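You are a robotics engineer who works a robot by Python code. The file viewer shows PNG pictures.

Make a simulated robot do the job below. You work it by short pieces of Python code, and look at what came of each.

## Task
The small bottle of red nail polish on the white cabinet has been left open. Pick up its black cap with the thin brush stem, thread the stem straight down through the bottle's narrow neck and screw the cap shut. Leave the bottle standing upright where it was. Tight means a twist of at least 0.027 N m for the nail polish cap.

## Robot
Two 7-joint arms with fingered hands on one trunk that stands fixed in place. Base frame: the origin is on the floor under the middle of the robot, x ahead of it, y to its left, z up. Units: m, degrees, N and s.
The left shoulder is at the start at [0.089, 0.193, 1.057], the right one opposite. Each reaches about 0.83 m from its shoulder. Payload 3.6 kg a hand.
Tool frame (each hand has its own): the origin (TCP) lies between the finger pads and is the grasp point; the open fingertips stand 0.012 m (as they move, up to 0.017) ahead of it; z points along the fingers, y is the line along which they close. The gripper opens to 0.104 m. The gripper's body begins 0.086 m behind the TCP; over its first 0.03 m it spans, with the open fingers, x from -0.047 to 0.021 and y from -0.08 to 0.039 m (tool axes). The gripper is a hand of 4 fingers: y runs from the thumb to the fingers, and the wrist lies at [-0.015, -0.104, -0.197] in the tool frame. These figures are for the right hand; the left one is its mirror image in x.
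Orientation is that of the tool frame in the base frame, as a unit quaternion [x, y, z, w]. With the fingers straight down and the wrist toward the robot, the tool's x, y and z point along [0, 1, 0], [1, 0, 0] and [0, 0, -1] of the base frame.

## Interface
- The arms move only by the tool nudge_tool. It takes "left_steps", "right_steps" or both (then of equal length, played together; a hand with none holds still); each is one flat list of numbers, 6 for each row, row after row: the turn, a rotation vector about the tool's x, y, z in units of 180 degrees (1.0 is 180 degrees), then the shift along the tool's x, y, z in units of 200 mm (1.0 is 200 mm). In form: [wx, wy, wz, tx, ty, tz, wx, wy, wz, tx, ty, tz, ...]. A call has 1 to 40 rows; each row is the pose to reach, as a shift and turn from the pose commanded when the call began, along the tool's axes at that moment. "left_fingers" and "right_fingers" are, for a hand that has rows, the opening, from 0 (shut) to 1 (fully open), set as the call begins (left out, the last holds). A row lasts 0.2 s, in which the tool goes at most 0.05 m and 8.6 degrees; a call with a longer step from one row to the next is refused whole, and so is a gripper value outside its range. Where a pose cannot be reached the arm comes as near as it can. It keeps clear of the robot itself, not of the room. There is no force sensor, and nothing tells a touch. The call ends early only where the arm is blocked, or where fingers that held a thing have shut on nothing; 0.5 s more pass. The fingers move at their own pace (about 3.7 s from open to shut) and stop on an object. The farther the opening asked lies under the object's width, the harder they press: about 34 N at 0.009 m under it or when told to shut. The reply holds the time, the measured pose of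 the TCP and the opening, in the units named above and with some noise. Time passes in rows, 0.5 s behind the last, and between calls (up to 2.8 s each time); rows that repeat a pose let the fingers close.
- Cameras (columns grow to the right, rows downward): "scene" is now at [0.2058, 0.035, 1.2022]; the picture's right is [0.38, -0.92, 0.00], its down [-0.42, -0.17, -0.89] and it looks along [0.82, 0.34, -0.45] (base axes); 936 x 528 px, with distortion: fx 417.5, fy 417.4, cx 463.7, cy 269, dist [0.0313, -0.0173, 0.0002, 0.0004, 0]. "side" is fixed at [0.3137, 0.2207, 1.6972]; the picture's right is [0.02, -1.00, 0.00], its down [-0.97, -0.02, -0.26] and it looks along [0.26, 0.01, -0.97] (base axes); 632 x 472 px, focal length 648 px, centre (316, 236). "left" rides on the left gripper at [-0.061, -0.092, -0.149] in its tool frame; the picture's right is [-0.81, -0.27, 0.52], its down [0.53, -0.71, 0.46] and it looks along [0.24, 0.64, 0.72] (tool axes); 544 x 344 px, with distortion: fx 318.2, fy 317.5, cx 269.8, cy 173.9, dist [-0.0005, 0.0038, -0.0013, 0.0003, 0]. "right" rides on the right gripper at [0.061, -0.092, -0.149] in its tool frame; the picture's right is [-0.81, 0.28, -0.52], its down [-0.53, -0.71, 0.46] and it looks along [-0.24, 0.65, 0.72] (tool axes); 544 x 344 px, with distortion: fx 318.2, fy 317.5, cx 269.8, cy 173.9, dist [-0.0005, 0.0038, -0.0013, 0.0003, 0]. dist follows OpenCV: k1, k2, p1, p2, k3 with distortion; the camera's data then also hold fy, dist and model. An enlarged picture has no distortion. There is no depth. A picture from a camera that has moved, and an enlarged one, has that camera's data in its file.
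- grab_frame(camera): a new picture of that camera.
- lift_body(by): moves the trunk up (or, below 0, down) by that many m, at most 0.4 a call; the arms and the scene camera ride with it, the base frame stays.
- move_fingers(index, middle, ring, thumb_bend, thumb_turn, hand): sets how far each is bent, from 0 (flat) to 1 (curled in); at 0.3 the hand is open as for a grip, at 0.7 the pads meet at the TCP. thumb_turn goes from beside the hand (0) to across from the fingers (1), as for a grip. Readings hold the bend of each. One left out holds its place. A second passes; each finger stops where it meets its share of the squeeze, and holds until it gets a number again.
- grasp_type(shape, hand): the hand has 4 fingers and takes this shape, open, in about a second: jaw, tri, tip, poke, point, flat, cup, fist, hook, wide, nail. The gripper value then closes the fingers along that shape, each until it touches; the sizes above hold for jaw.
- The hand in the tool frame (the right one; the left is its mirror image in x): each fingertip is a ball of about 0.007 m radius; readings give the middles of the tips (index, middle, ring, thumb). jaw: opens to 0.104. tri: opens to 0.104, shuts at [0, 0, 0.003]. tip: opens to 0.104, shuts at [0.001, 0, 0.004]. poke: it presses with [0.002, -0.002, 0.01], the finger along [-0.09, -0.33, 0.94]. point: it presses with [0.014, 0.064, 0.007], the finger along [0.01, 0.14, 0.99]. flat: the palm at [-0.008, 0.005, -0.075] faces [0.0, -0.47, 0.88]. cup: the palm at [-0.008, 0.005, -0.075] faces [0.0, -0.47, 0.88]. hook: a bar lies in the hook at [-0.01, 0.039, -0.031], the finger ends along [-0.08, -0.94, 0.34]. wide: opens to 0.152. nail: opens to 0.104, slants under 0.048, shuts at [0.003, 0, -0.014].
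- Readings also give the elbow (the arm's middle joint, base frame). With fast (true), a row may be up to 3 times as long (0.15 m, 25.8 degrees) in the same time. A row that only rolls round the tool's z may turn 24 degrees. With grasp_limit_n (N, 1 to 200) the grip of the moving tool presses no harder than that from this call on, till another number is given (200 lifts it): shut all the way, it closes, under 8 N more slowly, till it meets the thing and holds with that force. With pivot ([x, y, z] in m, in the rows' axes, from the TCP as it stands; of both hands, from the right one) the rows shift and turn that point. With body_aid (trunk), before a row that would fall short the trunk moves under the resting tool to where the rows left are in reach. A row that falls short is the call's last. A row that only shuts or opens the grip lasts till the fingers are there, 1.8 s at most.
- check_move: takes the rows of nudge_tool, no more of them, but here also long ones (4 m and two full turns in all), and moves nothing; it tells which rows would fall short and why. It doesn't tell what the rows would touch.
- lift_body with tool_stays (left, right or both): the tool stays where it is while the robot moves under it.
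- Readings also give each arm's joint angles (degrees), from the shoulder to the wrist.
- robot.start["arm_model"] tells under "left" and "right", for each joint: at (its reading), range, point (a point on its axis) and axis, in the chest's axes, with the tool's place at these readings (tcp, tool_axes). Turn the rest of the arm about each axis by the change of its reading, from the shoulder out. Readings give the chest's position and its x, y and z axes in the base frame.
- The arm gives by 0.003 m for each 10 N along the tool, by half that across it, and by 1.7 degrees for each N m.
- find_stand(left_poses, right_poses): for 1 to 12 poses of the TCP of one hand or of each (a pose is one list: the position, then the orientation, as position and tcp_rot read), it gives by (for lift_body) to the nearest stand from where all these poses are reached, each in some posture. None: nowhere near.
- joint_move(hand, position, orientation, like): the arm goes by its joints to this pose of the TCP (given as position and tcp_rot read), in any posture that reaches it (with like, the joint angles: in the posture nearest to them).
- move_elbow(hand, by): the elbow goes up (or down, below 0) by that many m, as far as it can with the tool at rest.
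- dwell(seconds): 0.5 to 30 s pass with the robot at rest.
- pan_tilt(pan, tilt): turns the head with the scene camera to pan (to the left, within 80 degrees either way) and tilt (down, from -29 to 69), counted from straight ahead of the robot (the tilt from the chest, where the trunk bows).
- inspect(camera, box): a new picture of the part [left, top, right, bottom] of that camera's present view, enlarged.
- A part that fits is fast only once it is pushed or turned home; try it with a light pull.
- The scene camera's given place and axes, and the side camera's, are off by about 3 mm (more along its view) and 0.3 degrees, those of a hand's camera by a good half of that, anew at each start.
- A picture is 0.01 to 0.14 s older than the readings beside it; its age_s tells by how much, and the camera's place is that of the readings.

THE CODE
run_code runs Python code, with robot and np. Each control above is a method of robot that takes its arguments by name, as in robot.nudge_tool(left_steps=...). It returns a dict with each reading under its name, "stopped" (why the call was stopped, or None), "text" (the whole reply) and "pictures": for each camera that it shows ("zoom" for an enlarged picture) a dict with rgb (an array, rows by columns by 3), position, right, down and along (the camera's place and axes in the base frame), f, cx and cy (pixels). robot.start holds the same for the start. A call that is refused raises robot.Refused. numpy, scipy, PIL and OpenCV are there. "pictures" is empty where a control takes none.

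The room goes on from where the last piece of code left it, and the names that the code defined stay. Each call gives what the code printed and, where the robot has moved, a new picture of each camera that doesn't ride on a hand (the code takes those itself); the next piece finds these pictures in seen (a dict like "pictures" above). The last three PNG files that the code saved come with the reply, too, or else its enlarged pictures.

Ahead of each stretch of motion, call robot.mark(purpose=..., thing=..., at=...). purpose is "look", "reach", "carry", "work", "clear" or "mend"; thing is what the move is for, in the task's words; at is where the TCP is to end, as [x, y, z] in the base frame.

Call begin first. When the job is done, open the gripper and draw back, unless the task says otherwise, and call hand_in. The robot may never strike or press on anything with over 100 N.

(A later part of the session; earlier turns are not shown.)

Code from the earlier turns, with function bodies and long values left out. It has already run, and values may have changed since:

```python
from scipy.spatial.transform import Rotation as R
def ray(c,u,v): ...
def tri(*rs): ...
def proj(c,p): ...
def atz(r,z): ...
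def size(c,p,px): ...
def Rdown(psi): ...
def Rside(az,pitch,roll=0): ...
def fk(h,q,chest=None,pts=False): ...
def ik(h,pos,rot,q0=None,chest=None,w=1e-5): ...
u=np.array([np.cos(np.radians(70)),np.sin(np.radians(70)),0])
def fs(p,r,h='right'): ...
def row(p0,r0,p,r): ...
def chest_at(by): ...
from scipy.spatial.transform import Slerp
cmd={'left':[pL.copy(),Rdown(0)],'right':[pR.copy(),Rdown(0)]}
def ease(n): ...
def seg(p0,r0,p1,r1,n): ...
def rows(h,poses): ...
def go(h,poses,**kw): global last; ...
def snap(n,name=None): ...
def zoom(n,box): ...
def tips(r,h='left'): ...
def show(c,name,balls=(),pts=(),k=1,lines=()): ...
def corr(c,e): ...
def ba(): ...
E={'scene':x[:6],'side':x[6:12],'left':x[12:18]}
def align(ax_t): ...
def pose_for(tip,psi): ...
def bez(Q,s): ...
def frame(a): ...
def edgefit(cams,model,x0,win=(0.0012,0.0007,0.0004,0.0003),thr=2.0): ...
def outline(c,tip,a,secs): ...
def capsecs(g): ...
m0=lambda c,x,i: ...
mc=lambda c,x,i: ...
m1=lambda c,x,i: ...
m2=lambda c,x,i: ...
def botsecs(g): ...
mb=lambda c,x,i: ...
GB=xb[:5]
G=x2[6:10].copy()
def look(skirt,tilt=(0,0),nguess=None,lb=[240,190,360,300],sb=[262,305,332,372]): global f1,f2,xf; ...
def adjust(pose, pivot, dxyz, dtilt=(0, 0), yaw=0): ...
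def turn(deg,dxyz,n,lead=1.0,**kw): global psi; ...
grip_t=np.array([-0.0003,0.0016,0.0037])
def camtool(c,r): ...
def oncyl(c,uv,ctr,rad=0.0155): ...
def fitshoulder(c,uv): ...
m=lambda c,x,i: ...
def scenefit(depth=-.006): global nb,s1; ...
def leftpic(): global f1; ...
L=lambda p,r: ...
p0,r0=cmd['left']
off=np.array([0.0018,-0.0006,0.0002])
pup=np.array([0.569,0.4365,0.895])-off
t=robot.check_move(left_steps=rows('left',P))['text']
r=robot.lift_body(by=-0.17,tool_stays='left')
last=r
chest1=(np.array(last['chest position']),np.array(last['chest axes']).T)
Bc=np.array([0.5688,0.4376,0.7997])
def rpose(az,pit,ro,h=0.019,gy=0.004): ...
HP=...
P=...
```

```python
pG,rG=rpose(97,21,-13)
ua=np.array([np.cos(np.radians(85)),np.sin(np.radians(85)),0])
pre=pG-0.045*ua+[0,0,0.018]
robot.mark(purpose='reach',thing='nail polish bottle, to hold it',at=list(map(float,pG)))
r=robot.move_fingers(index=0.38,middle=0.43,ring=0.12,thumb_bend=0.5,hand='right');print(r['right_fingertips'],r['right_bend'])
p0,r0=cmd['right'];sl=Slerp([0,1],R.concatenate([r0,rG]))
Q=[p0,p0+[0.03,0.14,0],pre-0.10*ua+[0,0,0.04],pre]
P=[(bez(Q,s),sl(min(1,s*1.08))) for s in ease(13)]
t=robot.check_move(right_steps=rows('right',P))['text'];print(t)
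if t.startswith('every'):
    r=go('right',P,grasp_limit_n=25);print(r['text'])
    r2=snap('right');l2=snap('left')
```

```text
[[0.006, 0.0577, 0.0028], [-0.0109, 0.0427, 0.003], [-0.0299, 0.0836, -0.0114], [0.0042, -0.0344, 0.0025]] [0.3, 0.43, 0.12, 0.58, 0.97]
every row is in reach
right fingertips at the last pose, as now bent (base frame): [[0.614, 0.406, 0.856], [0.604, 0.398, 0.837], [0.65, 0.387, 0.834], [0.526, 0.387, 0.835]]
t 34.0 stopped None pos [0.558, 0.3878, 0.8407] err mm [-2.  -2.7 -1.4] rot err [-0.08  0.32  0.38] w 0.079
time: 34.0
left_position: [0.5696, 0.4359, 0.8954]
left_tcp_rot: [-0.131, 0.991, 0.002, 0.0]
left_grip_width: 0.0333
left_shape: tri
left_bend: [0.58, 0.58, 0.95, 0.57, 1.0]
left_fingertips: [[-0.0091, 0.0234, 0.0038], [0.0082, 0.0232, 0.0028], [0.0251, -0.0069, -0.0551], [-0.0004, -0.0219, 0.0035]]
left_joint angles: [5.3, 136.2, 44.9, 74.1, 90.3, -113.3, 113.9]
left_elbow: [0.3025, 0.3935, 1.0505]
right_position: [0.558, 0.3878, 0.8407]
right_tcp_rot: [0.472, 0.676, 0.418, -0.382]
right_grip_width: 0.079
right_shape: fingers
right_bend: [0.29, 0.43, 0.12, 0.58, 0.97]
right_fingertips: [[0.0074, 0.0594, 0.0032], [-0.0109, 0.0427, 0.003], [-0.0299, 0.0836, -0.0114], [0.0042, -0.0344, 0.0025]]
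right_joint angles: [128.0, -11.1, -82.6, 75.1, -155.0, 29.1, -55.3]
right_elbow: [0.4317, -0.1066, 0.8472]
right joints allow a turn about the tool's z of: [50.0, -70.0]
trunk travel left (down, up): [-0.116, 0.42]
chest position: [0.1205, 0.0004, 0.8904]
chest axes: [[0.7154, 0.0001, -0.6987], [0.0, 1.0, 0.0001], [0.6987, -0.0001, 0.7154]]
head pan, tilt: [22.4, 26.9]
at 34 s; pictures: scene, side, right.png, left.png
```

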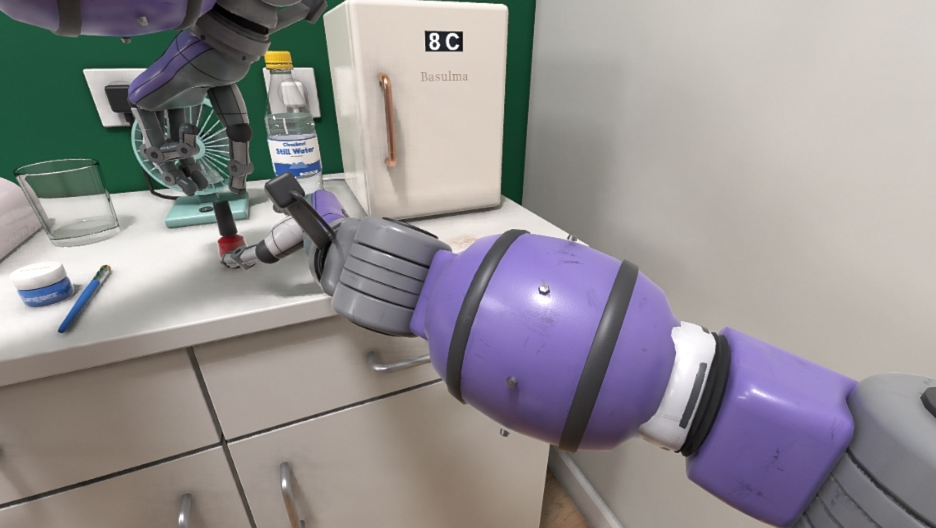

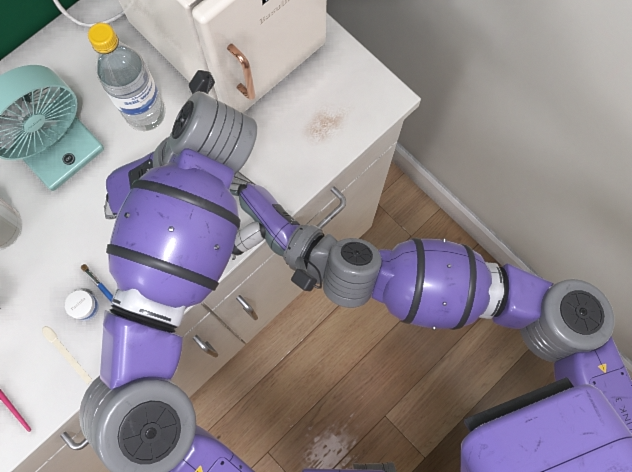

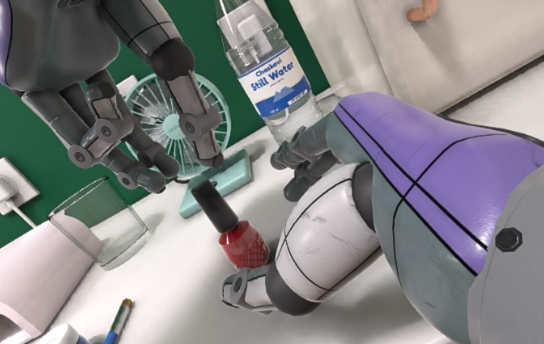

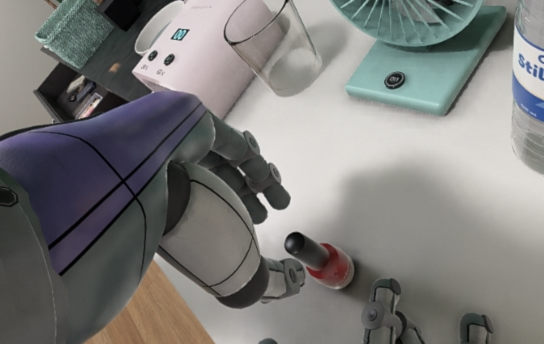

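```python
k1=zoom('left',[235,160,500,344]);k2=zoom('right',[110,130,340,320])
TR=tips(last,'right');TL=tips(last)[[0,1,3]]
Nn=Bc+[0,0,.044]
def botlines(c,n=None,depth=-.006):
    n=Nn if n is None else n
    return outline(c,n+[0,0,depth-G[0]],np.array([0,0,1.]),capsecs(G)[:1])+outline(c,n,np.array([0,0,1.]),[(GB[2],GB[3],GB[2]+1e-4,GB[3],0,70,0)])
c=corr(k1,E['left']);show(c,'a1',list(TR)+list(TL),k=2,lines=botlines(c))
show(k2,'a2',list(TR)+list(TL),k=2,lines=botlines(k2))
```

```text
at 34 s; pictures: a1.png, a2.png
```

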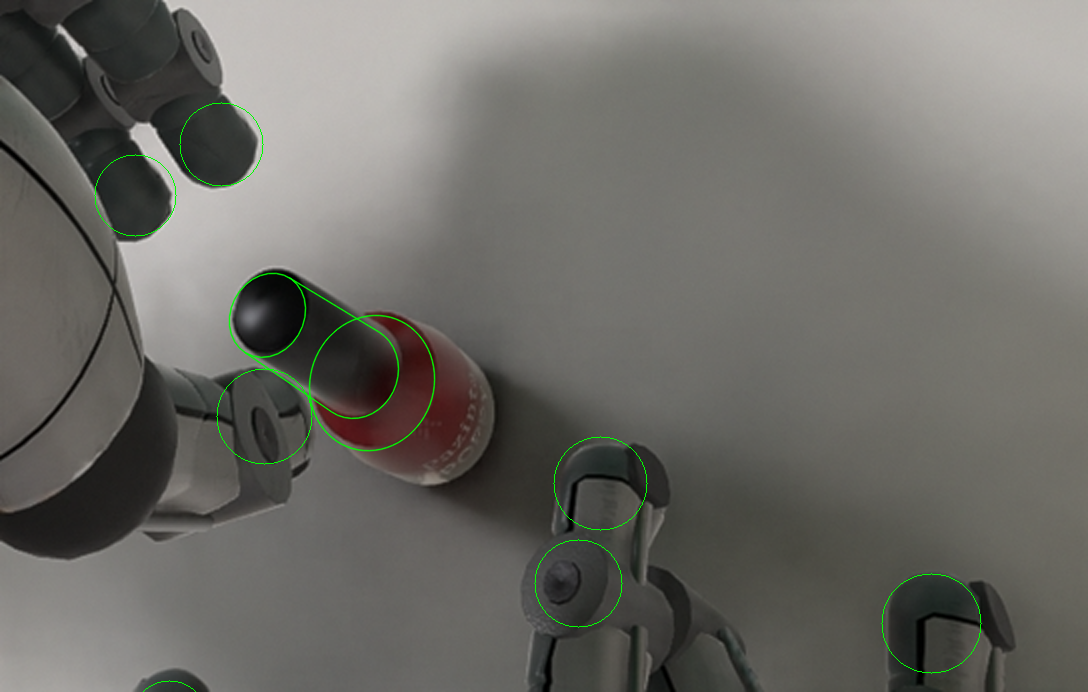

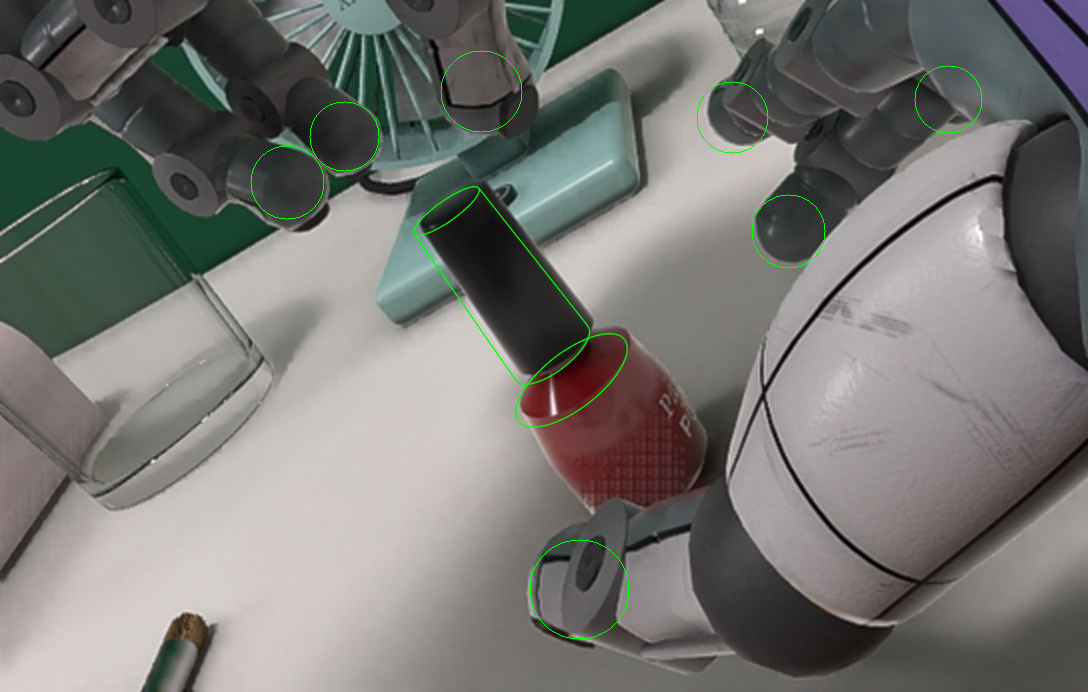

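```python
def go2(PL,PR,**kw):
    global last
    r=robot.nudge_tool(left_steps=rows('left',PL),right_steps=rows('right',PR),**kw);last=r
    for h,P in (('left',PL),('right',PR)):
        cmd[h]=[np.array(P[-1][0],float),P[-1][1]]
        print(h,'t',r['time'],r['stopped'],r[h+'_position'],(1000*(np.array(r[h+'_position'])-cmd[h][0])).round(1),np.degrees((R.from_quat(r[h+'_tcp_rot'])*cmd[h][1].inv()).as_rotvec()).round(2),r[h+'_grip_width'])
    return r
pGc=pG+[0.002,0.0015,-0.0003]
PR=seg(*cmd['right'],pGc,rG,7);PL=seg(*cmd['left'],cmd['left'][0]+[0,0.0003,-0.032],cmd['left'][1],7)
t=robot.check_move(left_steps=rows('left',PL),right_steps=rows('right',PR))['text'];print(t)
def both():
    global k1,k2
    k1=zoom('left',[225,170,400,320]);k2=zoom('right',[150,130,340,320])
    TR=tips(last,'right');TL=tips(last)[[0,1,3]]
    c=corr(k1,E['left']);show(c,'a1',list(TR),k=2);show(k2,'a2',list(TR),k=2)
    print(((TR-Bc)*1000).round(1));print(((TL-Bc)*1000).round(1))
if t.startswith('every'):
    r=go2(PL,PR);print(r['right_joint angles']);both()
```

```text
every row is in reach
left fingertips at the last pose, as now bent (base frame): [[0.571, 0.461, 0.859], [0.554, 0.457, 0.86], [0.546, 0.424, 0.919], [0.575, 0.415, 0.86]]
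right fingertips at the last pose, as now bent (base frame): [[0.621, 0.453, 0.839], [0.61, 0.445, 0.819], [0.656, 0.433, 0.816], [0.532, 0.433, 0.817]]
left t 36.5 None [0.5677, 0.4354, 0.8623] [ 0.5 -2.  -0.5] [0.23 0.03 0.06] 0.0333
right t 36.5 None [0.567, 0.4367, 0.8205] [ 1.1 -0.1 -3.3] [-0.12  0.46  0.17] 0.079
[119.5, -23.2, -73.9, 57.9, -152.9, 25.7, -73.5]
[[ 52.8  16.4  38.4]
 [ 41.6   7.   18.4]
 [ 87.4  -4.1  14.5]
 [-36.2  -4.2  16.8]]
[[  1.6  22.8  58.9]
 [-15.   18.1  59.9]
 [  5.  -23.2  59. ]]
at 36 s; pictures: scene, side, a1.png, a2.png
```

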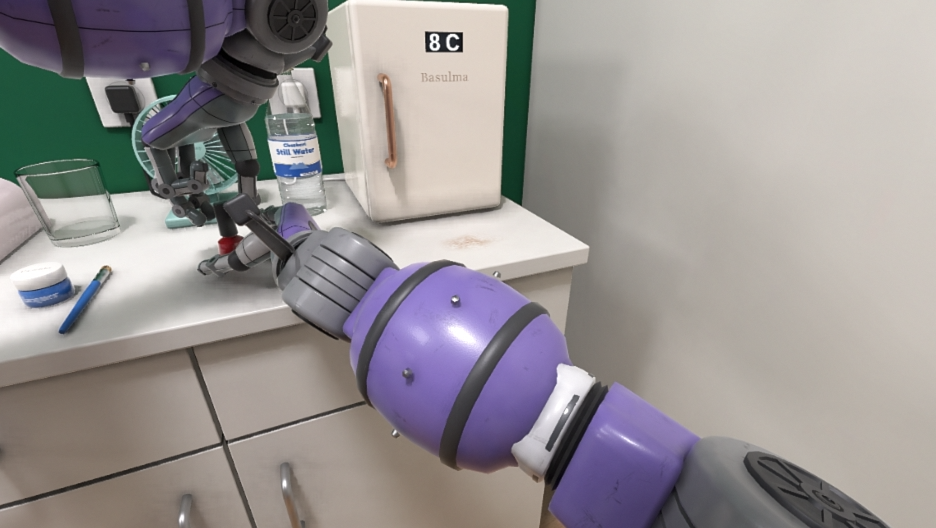

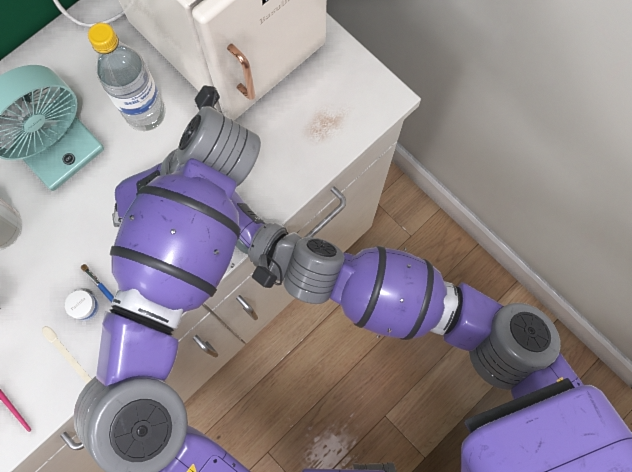

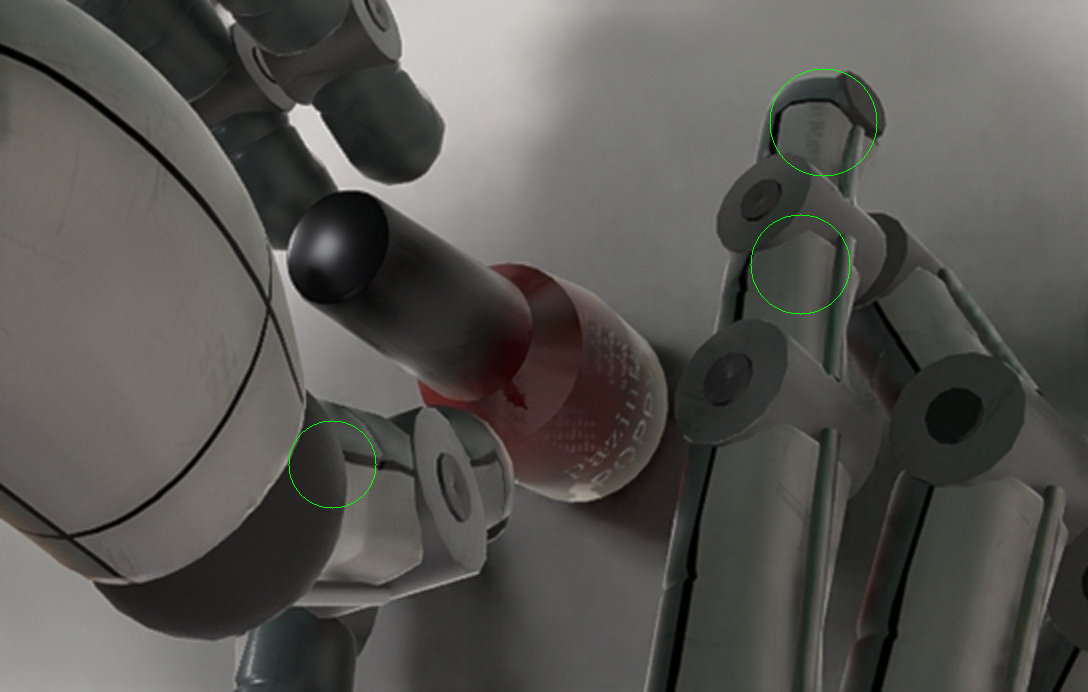

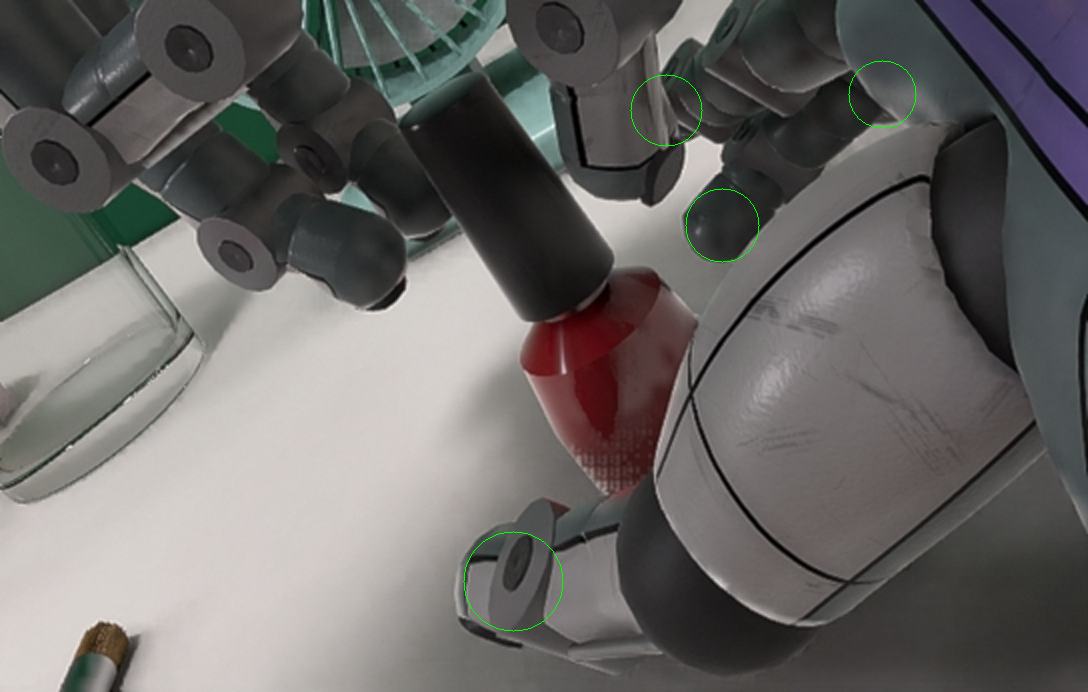

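```python
r=robot.move_fingers(middle=0.57,thumb_bend=0.6,hand='right');last=r;print(r['right_fingertips'],r['right_bend'],r['right_position'],r['left_position'])
both()
```

```text
[[0.0074, 0.0594, 0.0032], [-0.0112, 0.0251, 0.0036], [-0.0299, 0.0836, -0.0114], [0.006, -0.0221, 0.0029]] [0.29, 0.56, 0.12, 0.49, 0.97] [0.5669, 0.4363, 0.8209] [0.5678, 0.4357, 0.8623]
[[ 52.6  16.1  38.9]
 [ 24.6   3.6  14.8]
 [ 87.4  -4.3  15.1]
 [-25.   -1.2  21.1]]
[[  1.7  23.1  58.9]
 [-14.9  18.4  59.8]
 [  5.1 -22.9  59.1]]
at 37 s; pictures: scene, side, a1.png, a2.png
```

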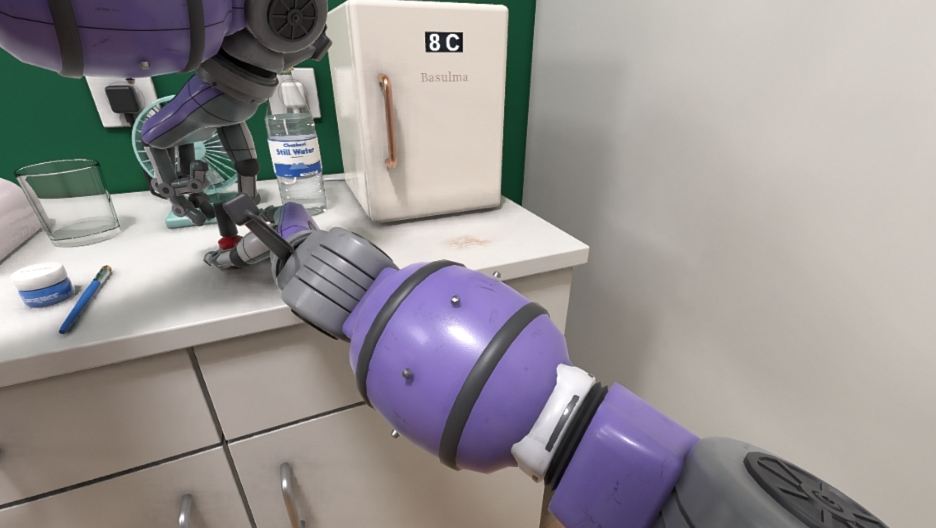

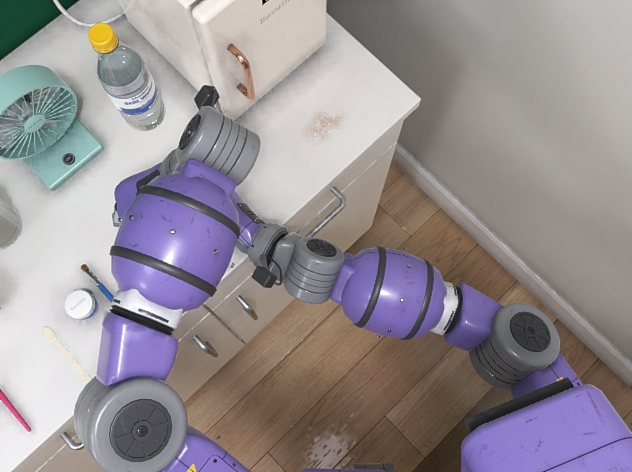

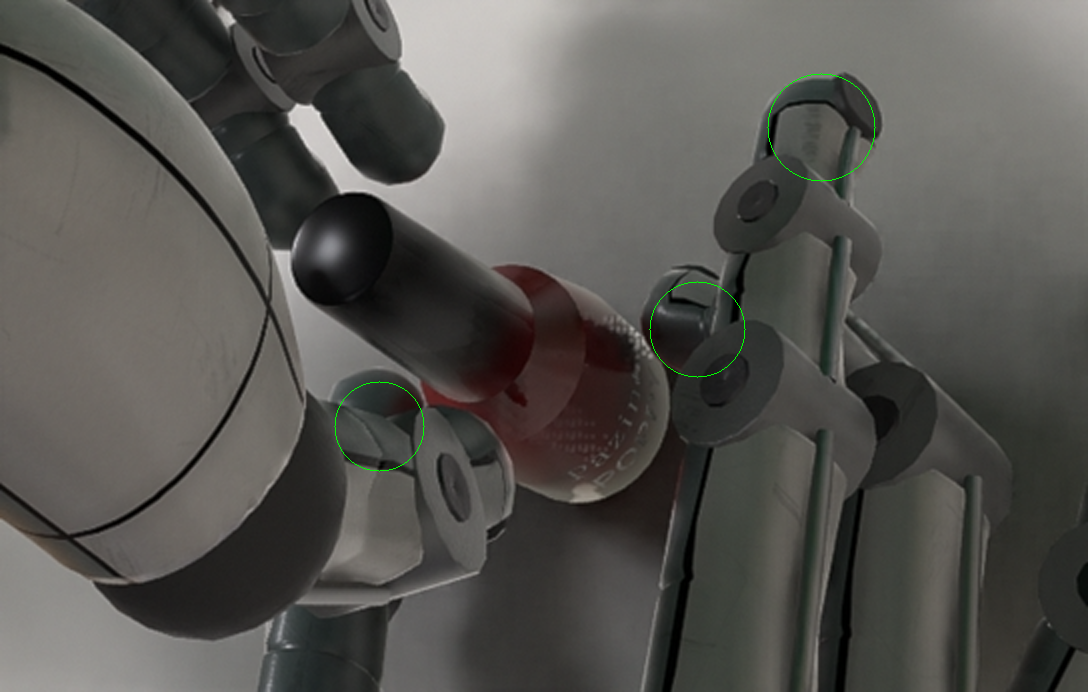

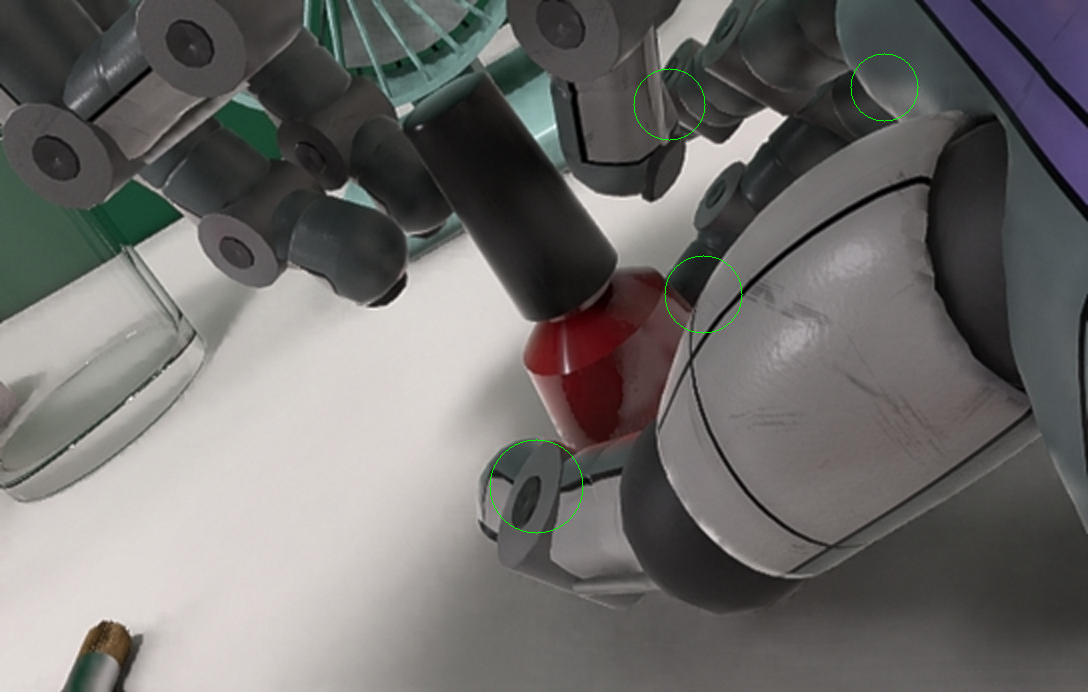

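```python
r=robot.move_fingers(middle=0.63,thumb_bend=0.655,hand='right');last=r;print(r['right_fingertips'],r['right_bend'],r['right_position'],r['left_position']);print(r['text'])
both()
```

```text
[[0.0074, 0.0594, 0.0032], [-0.0115, 0.0182, 0.0033], [-0.0299, 0.0836, -0.0114], [0.0082, -0.0159, 0.0031]] [0.29, 0.62, 0.12, 0.47, 0.97] [0.5672, 0.4362, 0.821] [0.5678, 0.4357, 0.8623]
time: 38.6
left_position: [0.5678, 0.4357, 0.8623]
left_tcp_rot: [-0.131, 0.991, 0.001, 0.001]
left_grip_width: 0.0333
left_shape: tri
left_bend: [0.58, 0.58, 0.95, 0.57, 1.0]
left_fingertips: [[-0.0091, 0.0234, 0.0038], [0.0082, 0.0232, 0.0028], [0.0251, -0.0069, -0.0551], [-0.0004, -0.0219, 0.0035]]
left_joint angles: [3.6, 133.8, 44.2, 78.9, 89.9, -110.9, 118.2]
left_elbow: [0.3014, 0.4057, 1.038]
right_position: [0.5672, 0.4362, 0.821]
right_tcp_rot: [0.472, 0.675, 0.418, -0.382]
right_grip_width: 0.06
right_shape: fingers
right_bend: [0.29, 0.62, 0.12, 0.47, 0.97]
right_fingertips: [[0.0074, 0.0594, 0.0032], [-0.0115, 0.0182, 0.0033], [-0.0299, 0.0836, -0.0114], [0.0082, -0.0159, 0.0031]]
right_joint angles: [119.4, -23.2, -73.8, 57.9, -152.9, 25.8, -73.5]
right_elbow: [0.4018, -0.0428, 0.8159]
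trunk travel left (down, up): [-0.116, 0.42]
chest position: [0.1205, -0.0008, 0.8918]
chest axes: [[0.7159, 0.0, -0.6982], [0.0, 1.0, 0.0], [0.6982, 0.0, 0.7159]]
head pan, tilt: [22.4, 26.9]
[[ 52.9  16.   39. ]
 [ 18.4   1.7  13.4]
 [ 87.7  -4.4  15.2]
 [-19.3   0.8  24.4]]
[[  1.7  23.1  58.9]
 [-14.9  18.4  59.8]
 [  5.1 -22.9  59.1]]
at 39 s; pictures: scene, side, a1.png, a2.png
```

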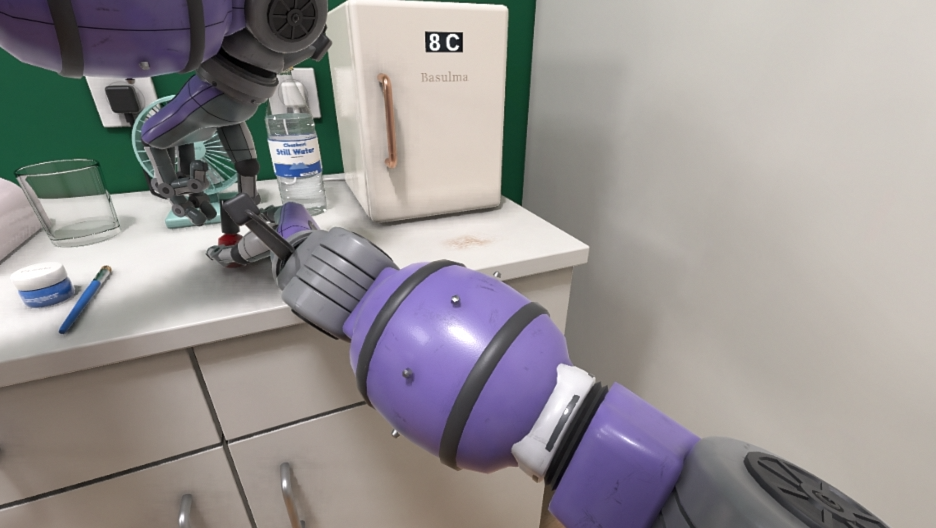

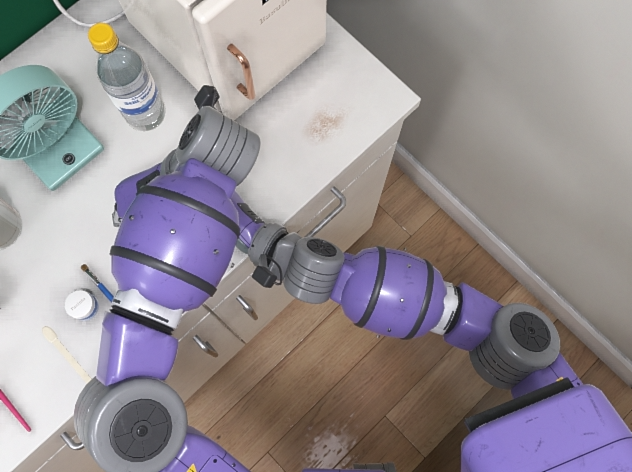

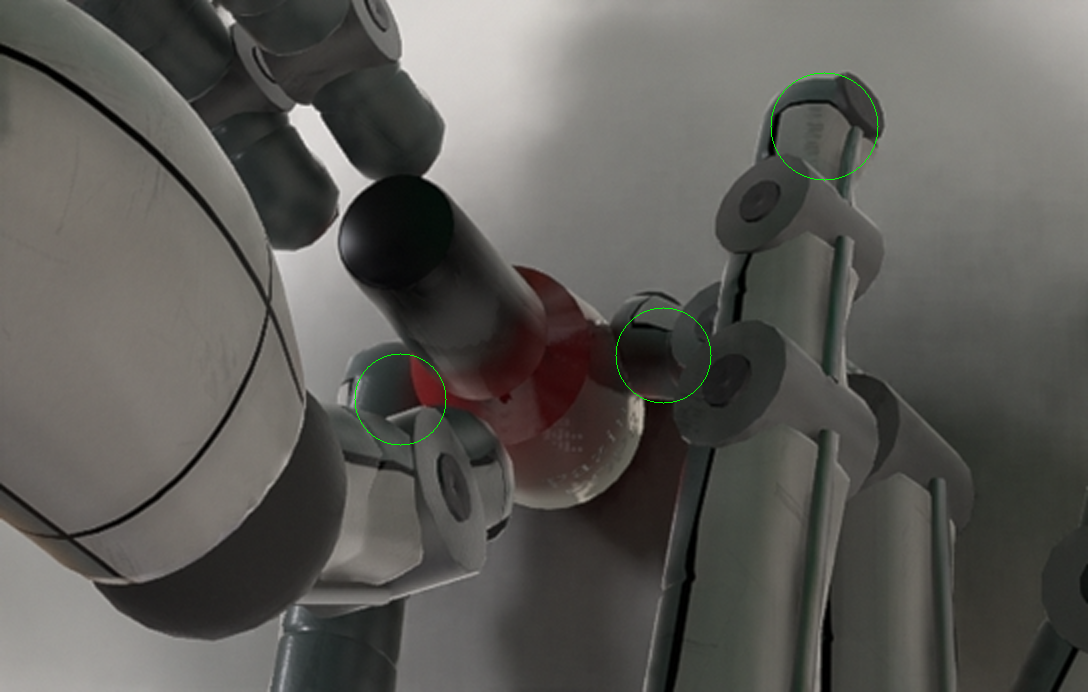

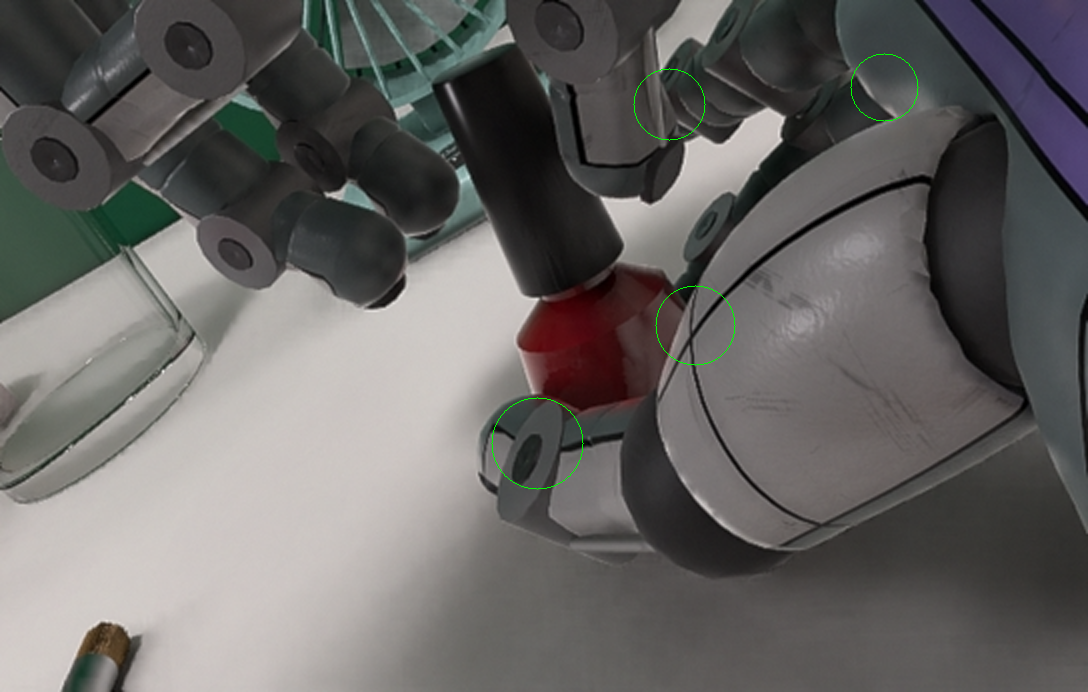

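```python
cl=corr(k1,E['left']);cr=k2
tb,e=tri(ray(cl,342/2,248/2),ray(cr,444/2,101/2));ta,e2=tri(ray(cl,396/2,232/2),ray(cr,474/2,64/2));print((tb-Bc)*1000,(ta-Bc)*1000,e,e2)
def fullfit(cs_,n0,tilt,depth=-.006,win=(.002,.0012,.0008,.0005,.0003)):
    en=np.cross(Bc-cs_[0]['position'],Bc-cs_[1]['position']);en/=np.linalg.norm(en)
    def m(c,x,i):
        dz=en*x[5]*(i==1);a=np.array([x[3],x[4],.06]);a/=np.linalg.norm(a)
        return outline(c,x[:3]+a*(x[6]-G[0])+dz,a,capsecs(G)[:1])+outline(c,x[:3]+dz,a,[(GB[2],GB[3],GB[2]+1e-4,GB[3],0,50,0)])
    x=edgefit(cs_,m,np.r_[n0,np.tan(np.radians(tilt))*.06,0,depth],win=win,thr=1.5)
    a=np.array([x[3],x[4],.06]);a/=np.linalg.norm(a)
    print('neck',((x[:3]-Bc)*1000).round(1),'base',((x[:3]-a*.044-Bc)*1000).round(1),'tilt',np.degrees(np.arctan(x[3:5]/.06)).round(1),'dz,depth',(x[5:]*1000).round(2))
    show(cs_[0],'a1',k=2,lines=m(cs_[0],x,0));show(cs_[1],'a2',k=2,lines=m(cs_[1],x,1));return x,a
xt,at=fullfit([cl,cr],ta-0.03*np.array([.17,.01,.985]),(10,0.5))
```

```text
[ 0.8378  0.8766 73.4141] [ 8.7199  0.3272 74.5582] [0.0003647006229613331, 0.0003647006229611462] [0.0001475788426129306, 0.00014757884261294197]
fit n 258 median mm 0.118
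neck [ 3.6  0.2 45.8] base [-4.  -0.   2.4] tilt [10.   0.3] dz,depth [ 0.41 -6.22]
at 39 s; pictures: a1.png, a2.png
```

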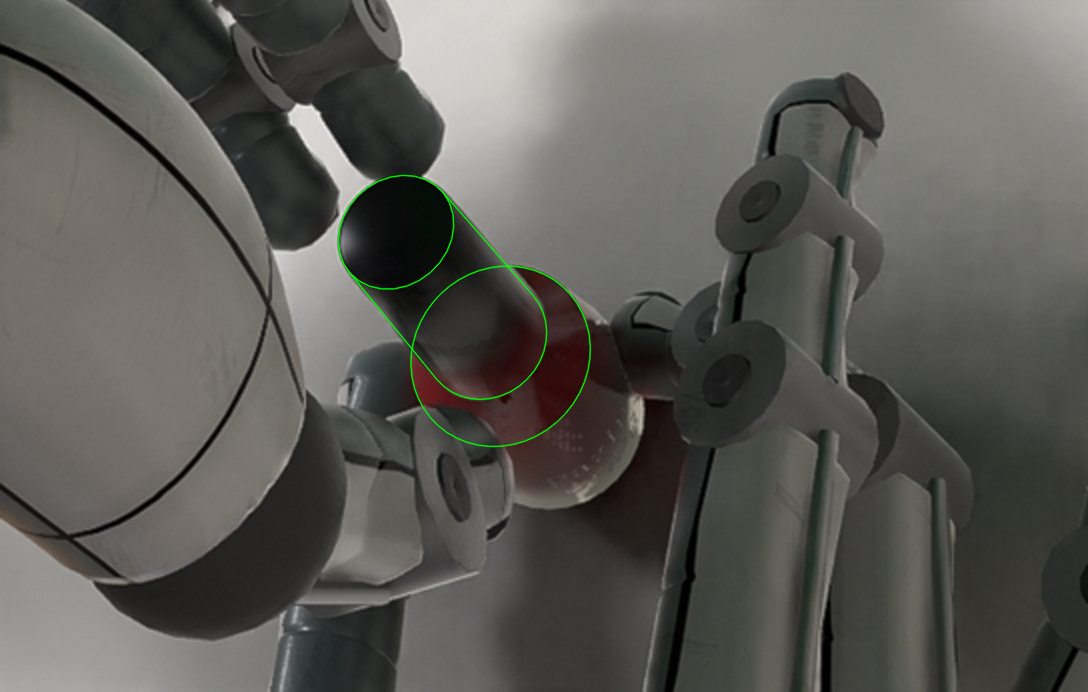

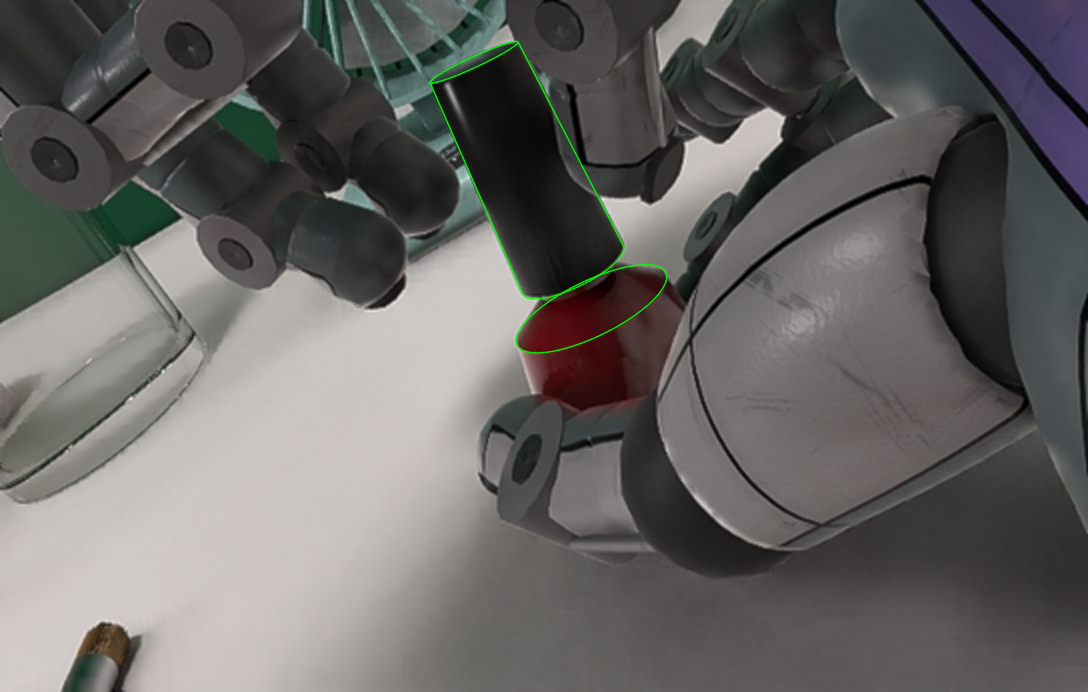

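```python
pa=np.array(last['right_position']);ra=R.from_quat(last['right_tcp_rot'])
pivot=Bc+[-0.0002,0,0.024]
pn_,rn_=adjust((pa,ra),pivot,[0,0,-1.6],(-10,-0.3))
HP2=dict(HP);HP2.update({'flange':(-.015,-.053,-.129),'j7':(-.015,-.0713,-.1533),'wrist':(-.015,-.1045,-.1972)})
ne=np.array([-.718,-.695,0])
for k,v in HP2.items():
    a=pa+ra.apply(v);b=pn_+rn_.apply(v);print(k,round(a[2]*1000-799.7),round(b[2]*1000-799.7),'outside',round((b-[.774,.074,0])@ne*1000))
s=zoom('scene',[200,190,400,350]);c=corr(s,E['scene'])
axh=ra.apply([0,.603,.798]);e1,e2,_=frame(axh)
circ=lambda ctr,rad:[ctr+rad*(np.cos(t)*e1+np.sin(t)*e2) for t in np.linspace(0,6.283,40)]
show(c,'a0',pts=[pa+ra.apply(HP2[k]) for k in ('palm edge a','palm edge b','flange','j7','wrist')],lines=[circ(pa+ra.apply(HP2['flange']),.032)])
pivc=pivot-(pa-cmd['right'][0])
PR=[adjust(cmd['right'],pivc,np.array([0,0,-1.6])*s,(-10*s,-.3*s)) for s in ease(5)]
print(robot.check_move(right_steps=rows('right',PR))['text'])
```

```text
palm edge a 6 11 outside -84
palm edge b 8 5 outside -23
ring flat tip 14 32 outside -168
ring pip 14 24 outside -117
thumb 5 -1 outside -80
middle 12 17 outside -139
ring jaw 2 12 outside -154
flange 43 35 outside 15
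j7 48 37 outside 44
wrist 57 41 outside 97
every row is in reach
right fingertips at the last pose, as now bent (base frame): [[0.618, 0.453, 0.846], [0.588, 0.44, 0.815], [0.656, 0.433, 0.829], [0.549, 0.438, 0.819]]
at 39 s; pictures: scene, side, a0.png
```

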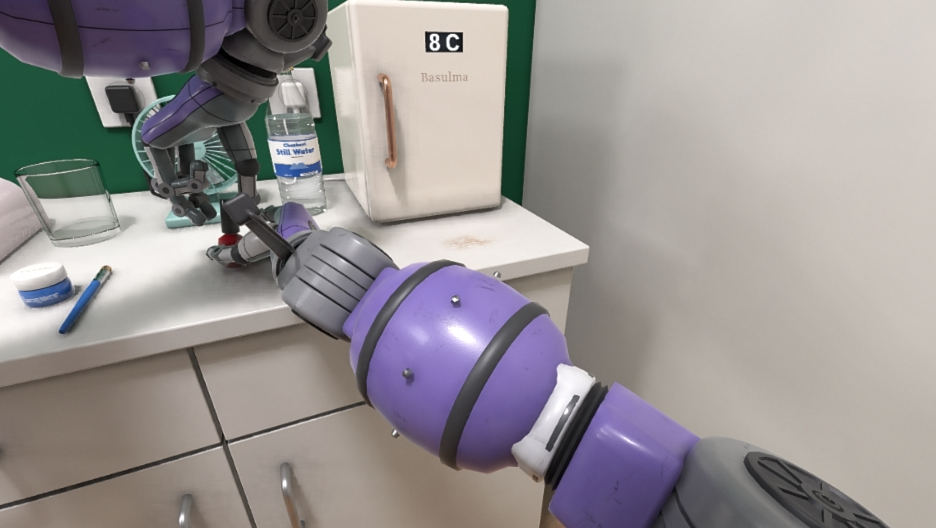

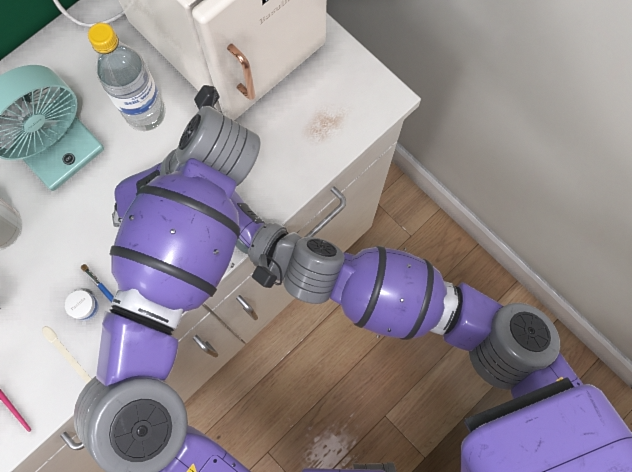

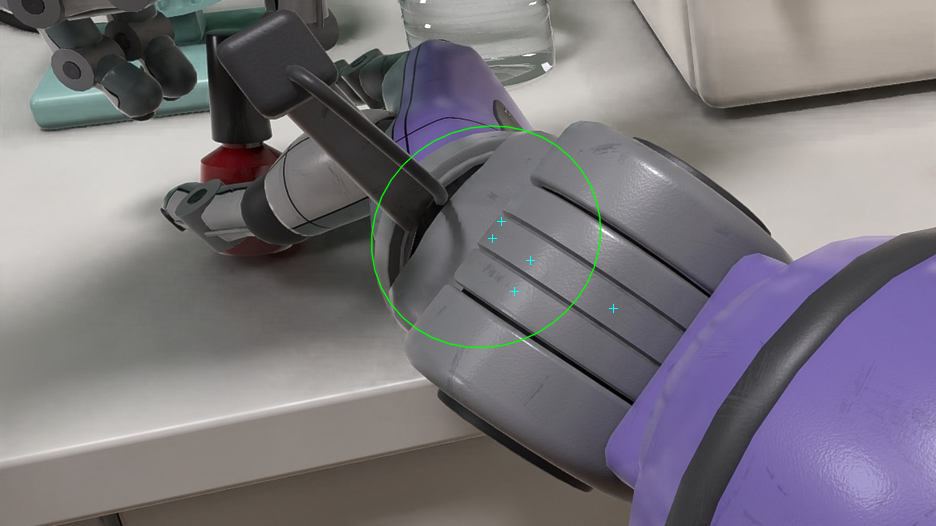

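```python
PR=[adjust(cmd['right'],pivc,np.array([0,0,-1.5])*s,(-10*s,1.5*s)) for s in ease(5)]
t=robot.check_move(right_steps=rows('right',PR))['text'];print(t)
if t.startswith('every'):
    robot.mark(purpose='mend',thing='nail polish bottle, set upright in the grip',at=list(map(float,pn_)))
    r=go('right',PR);print(r['right_joint angles'],r['right_fingertips']);both()
    xt,at=fullfit([corr(k1,E['left']),k2],Bc+[0,0.0005,.044],(0,1))
```

```text
every row is in reach
right fingertips at the last pose, as now bent (base frame): [[0.618, 0.453, 0.846], [0.588, 0.44, 0.815], [0.656, 0.433, 0.83], [0.549, 0.438, 0.819]]
t 40.0 stopped None pos [0.5674, 0.4347, 0.8192] err mm [ 1. -2. -3.] rot err [-0.21 -0.    0.09] w 0.0607
[117.1, -23.0, -73.2, 59.4, -163.5, 24.5, -76.0] [[0.0074, 0.0594, 0.0032], [-0.0115, 0.0166, 0.004], [-0.0299, 0.0836, -0.0114], [0.0088, -0.0171, 0.0033]]
[[ 49.2  15.   46.2]
 [ 18.3   0.3  14.3]
 [ 87.5  -6.1  29.6]
 [-20.8  -0.4  19.3]]
[[  1.7  23.1  58.8]
 [-14.9  18.4  59.7]
 [  5.1 -22.9  59. ]]
fit n 255 median mm 0.097
neck [ 0.5 -1.4 45.6] base [-1.6 -2.5  1.7] tilt [2.8 1.4] dz,depth [-0.45 -5.93]
at 40 s; pictures: scene, side, a1.png, a2.png
```

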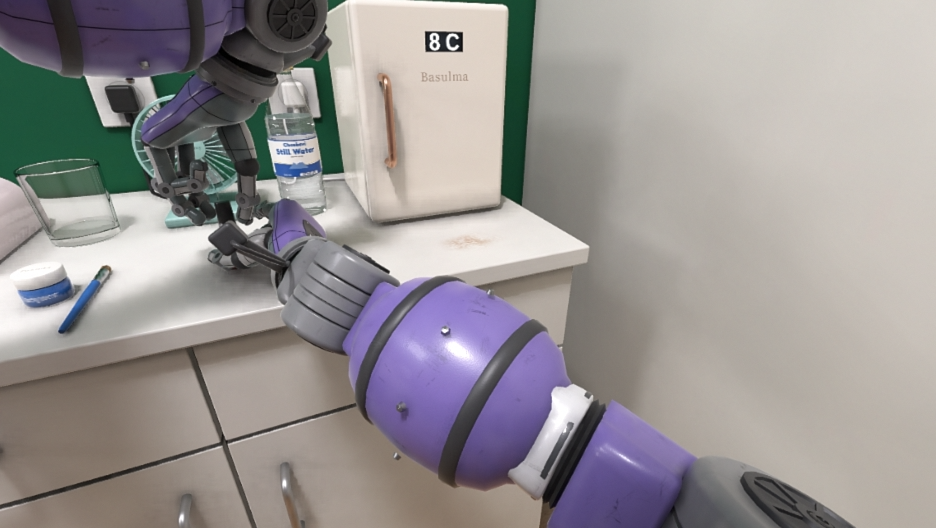

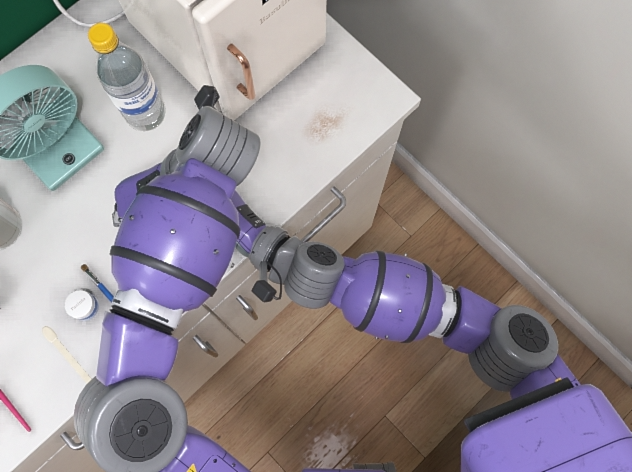

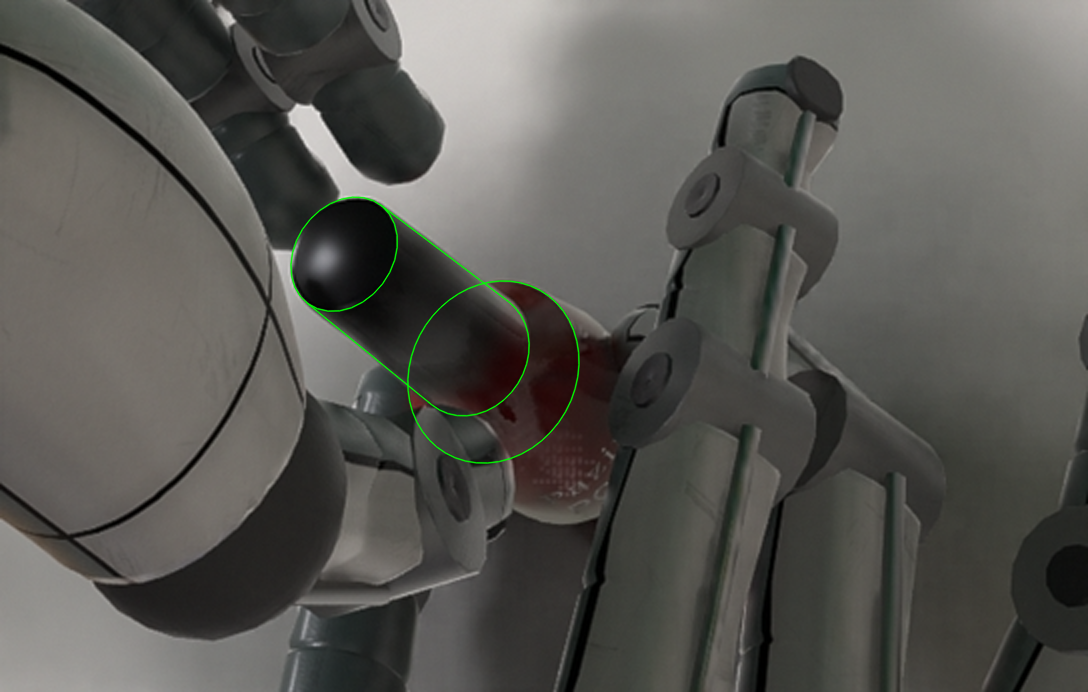

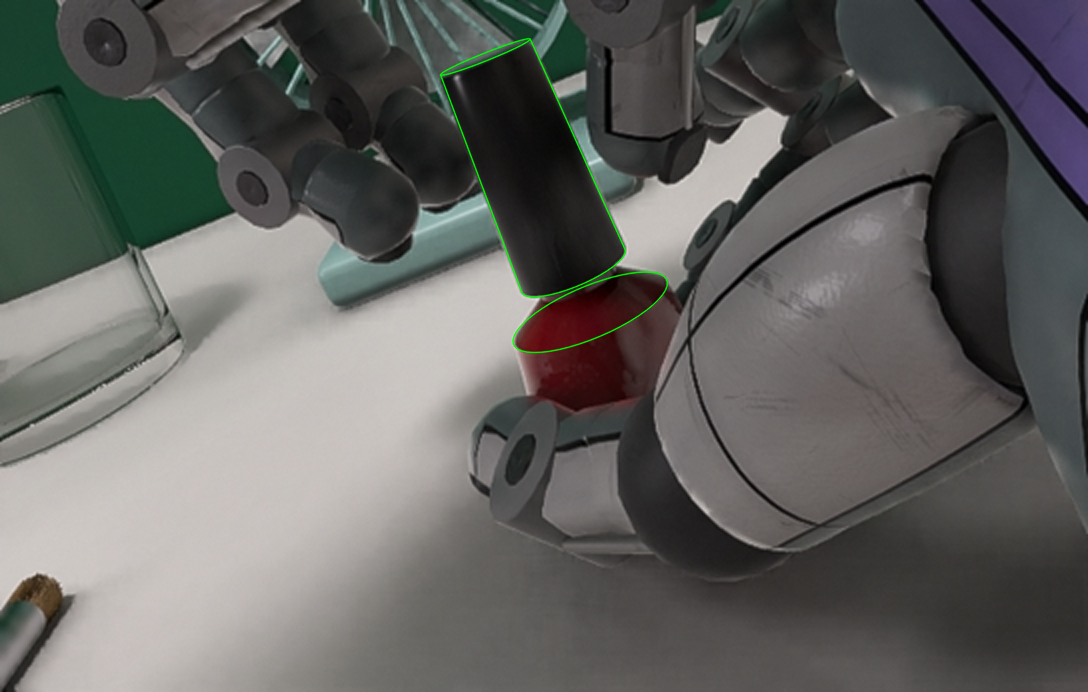

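```python
robot.mark(purpose='reach',thing='black cap, new grip for the next turn',at=[0.5683,0.434,0.8625])
p0,r0=cmd['left'];p1=p0+[0.0006,-0.0015,0.0005]
r=go('left',[(p1,r0)]*5,fingers=0.0,grasp_limit_n=9)
print(r['left_fingertips'],r['right_fingertips']);both()
xt,at=fullfit([corr(k1,E['left']),k2],Bc+[-.0005,-0.0015,.045],(0.5,0.5))
p0,r0=cmd['left'];piv=p0+r0.apply(grip_t)
P=[adjust((p0,r0),piv,[0,0,-3.5*a/190],(0,0),-a) for a in (30,60,90,120,150,170,180,190,200)]
print(robot.check_move(left_steps=rows('left',P))['text'])
```

```text
t 41.5 stopped None pos [0.5677, 0.4343, 0.8627] err mm [-0.1 -1.6 -0.6] rot err [ 0.13 -0.1   0.06] w 0.0107
[[-0.0092, 0.0124, 0.0042], [0.0095, 0.0096, 0.0043], [0.0251, -0.0069, -0.0551], [0.0004, -0.0153, 0.0028]] [[0.0074, 0.0594, 0.0032], [-0.0115, 0.0166, 0.004], [-0.0299, 0.0836, -0.0114], [0.0088, -0.0171, 0.0033]]
[[ 48.9  15.2  46.3]
 [ 18.    0.4  14.4]
 [ 87.2  -5.8  29.6]
 [-21.1  -0.4  19.4]]
[[  4.6  11.1  58.8]
 [-12.8   3.5  58.7]
 [  2.5 -18.2  60.2]]
fit n 244 median mm 0.135
neck [-0.6 -2.5 46.1] base [-2.9 -2.5  2.2] tilt [2.9 0. ] dz,depth [-0.03 -6.05]
left hand would fall short: row 8, 9 (row 8: joint 2, 6 at its end (1 is at the shoulder); short by 0.002 m and 137.0 degrees; the last pose is in reach with the trunk moved by 0.05 m; with body_aid the robot looks for a place from which the rows are in reach)
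left fingertips at the last pose, as now bent (base frame): [[0.559, 0.426, 0.856], [0.578, 0.429, 0.856], [0.595, 0.443, 0.916], [0.571, 0.454, 0.857]]
at 41 s; pictures: scene, side, a1.png, a2.png
```

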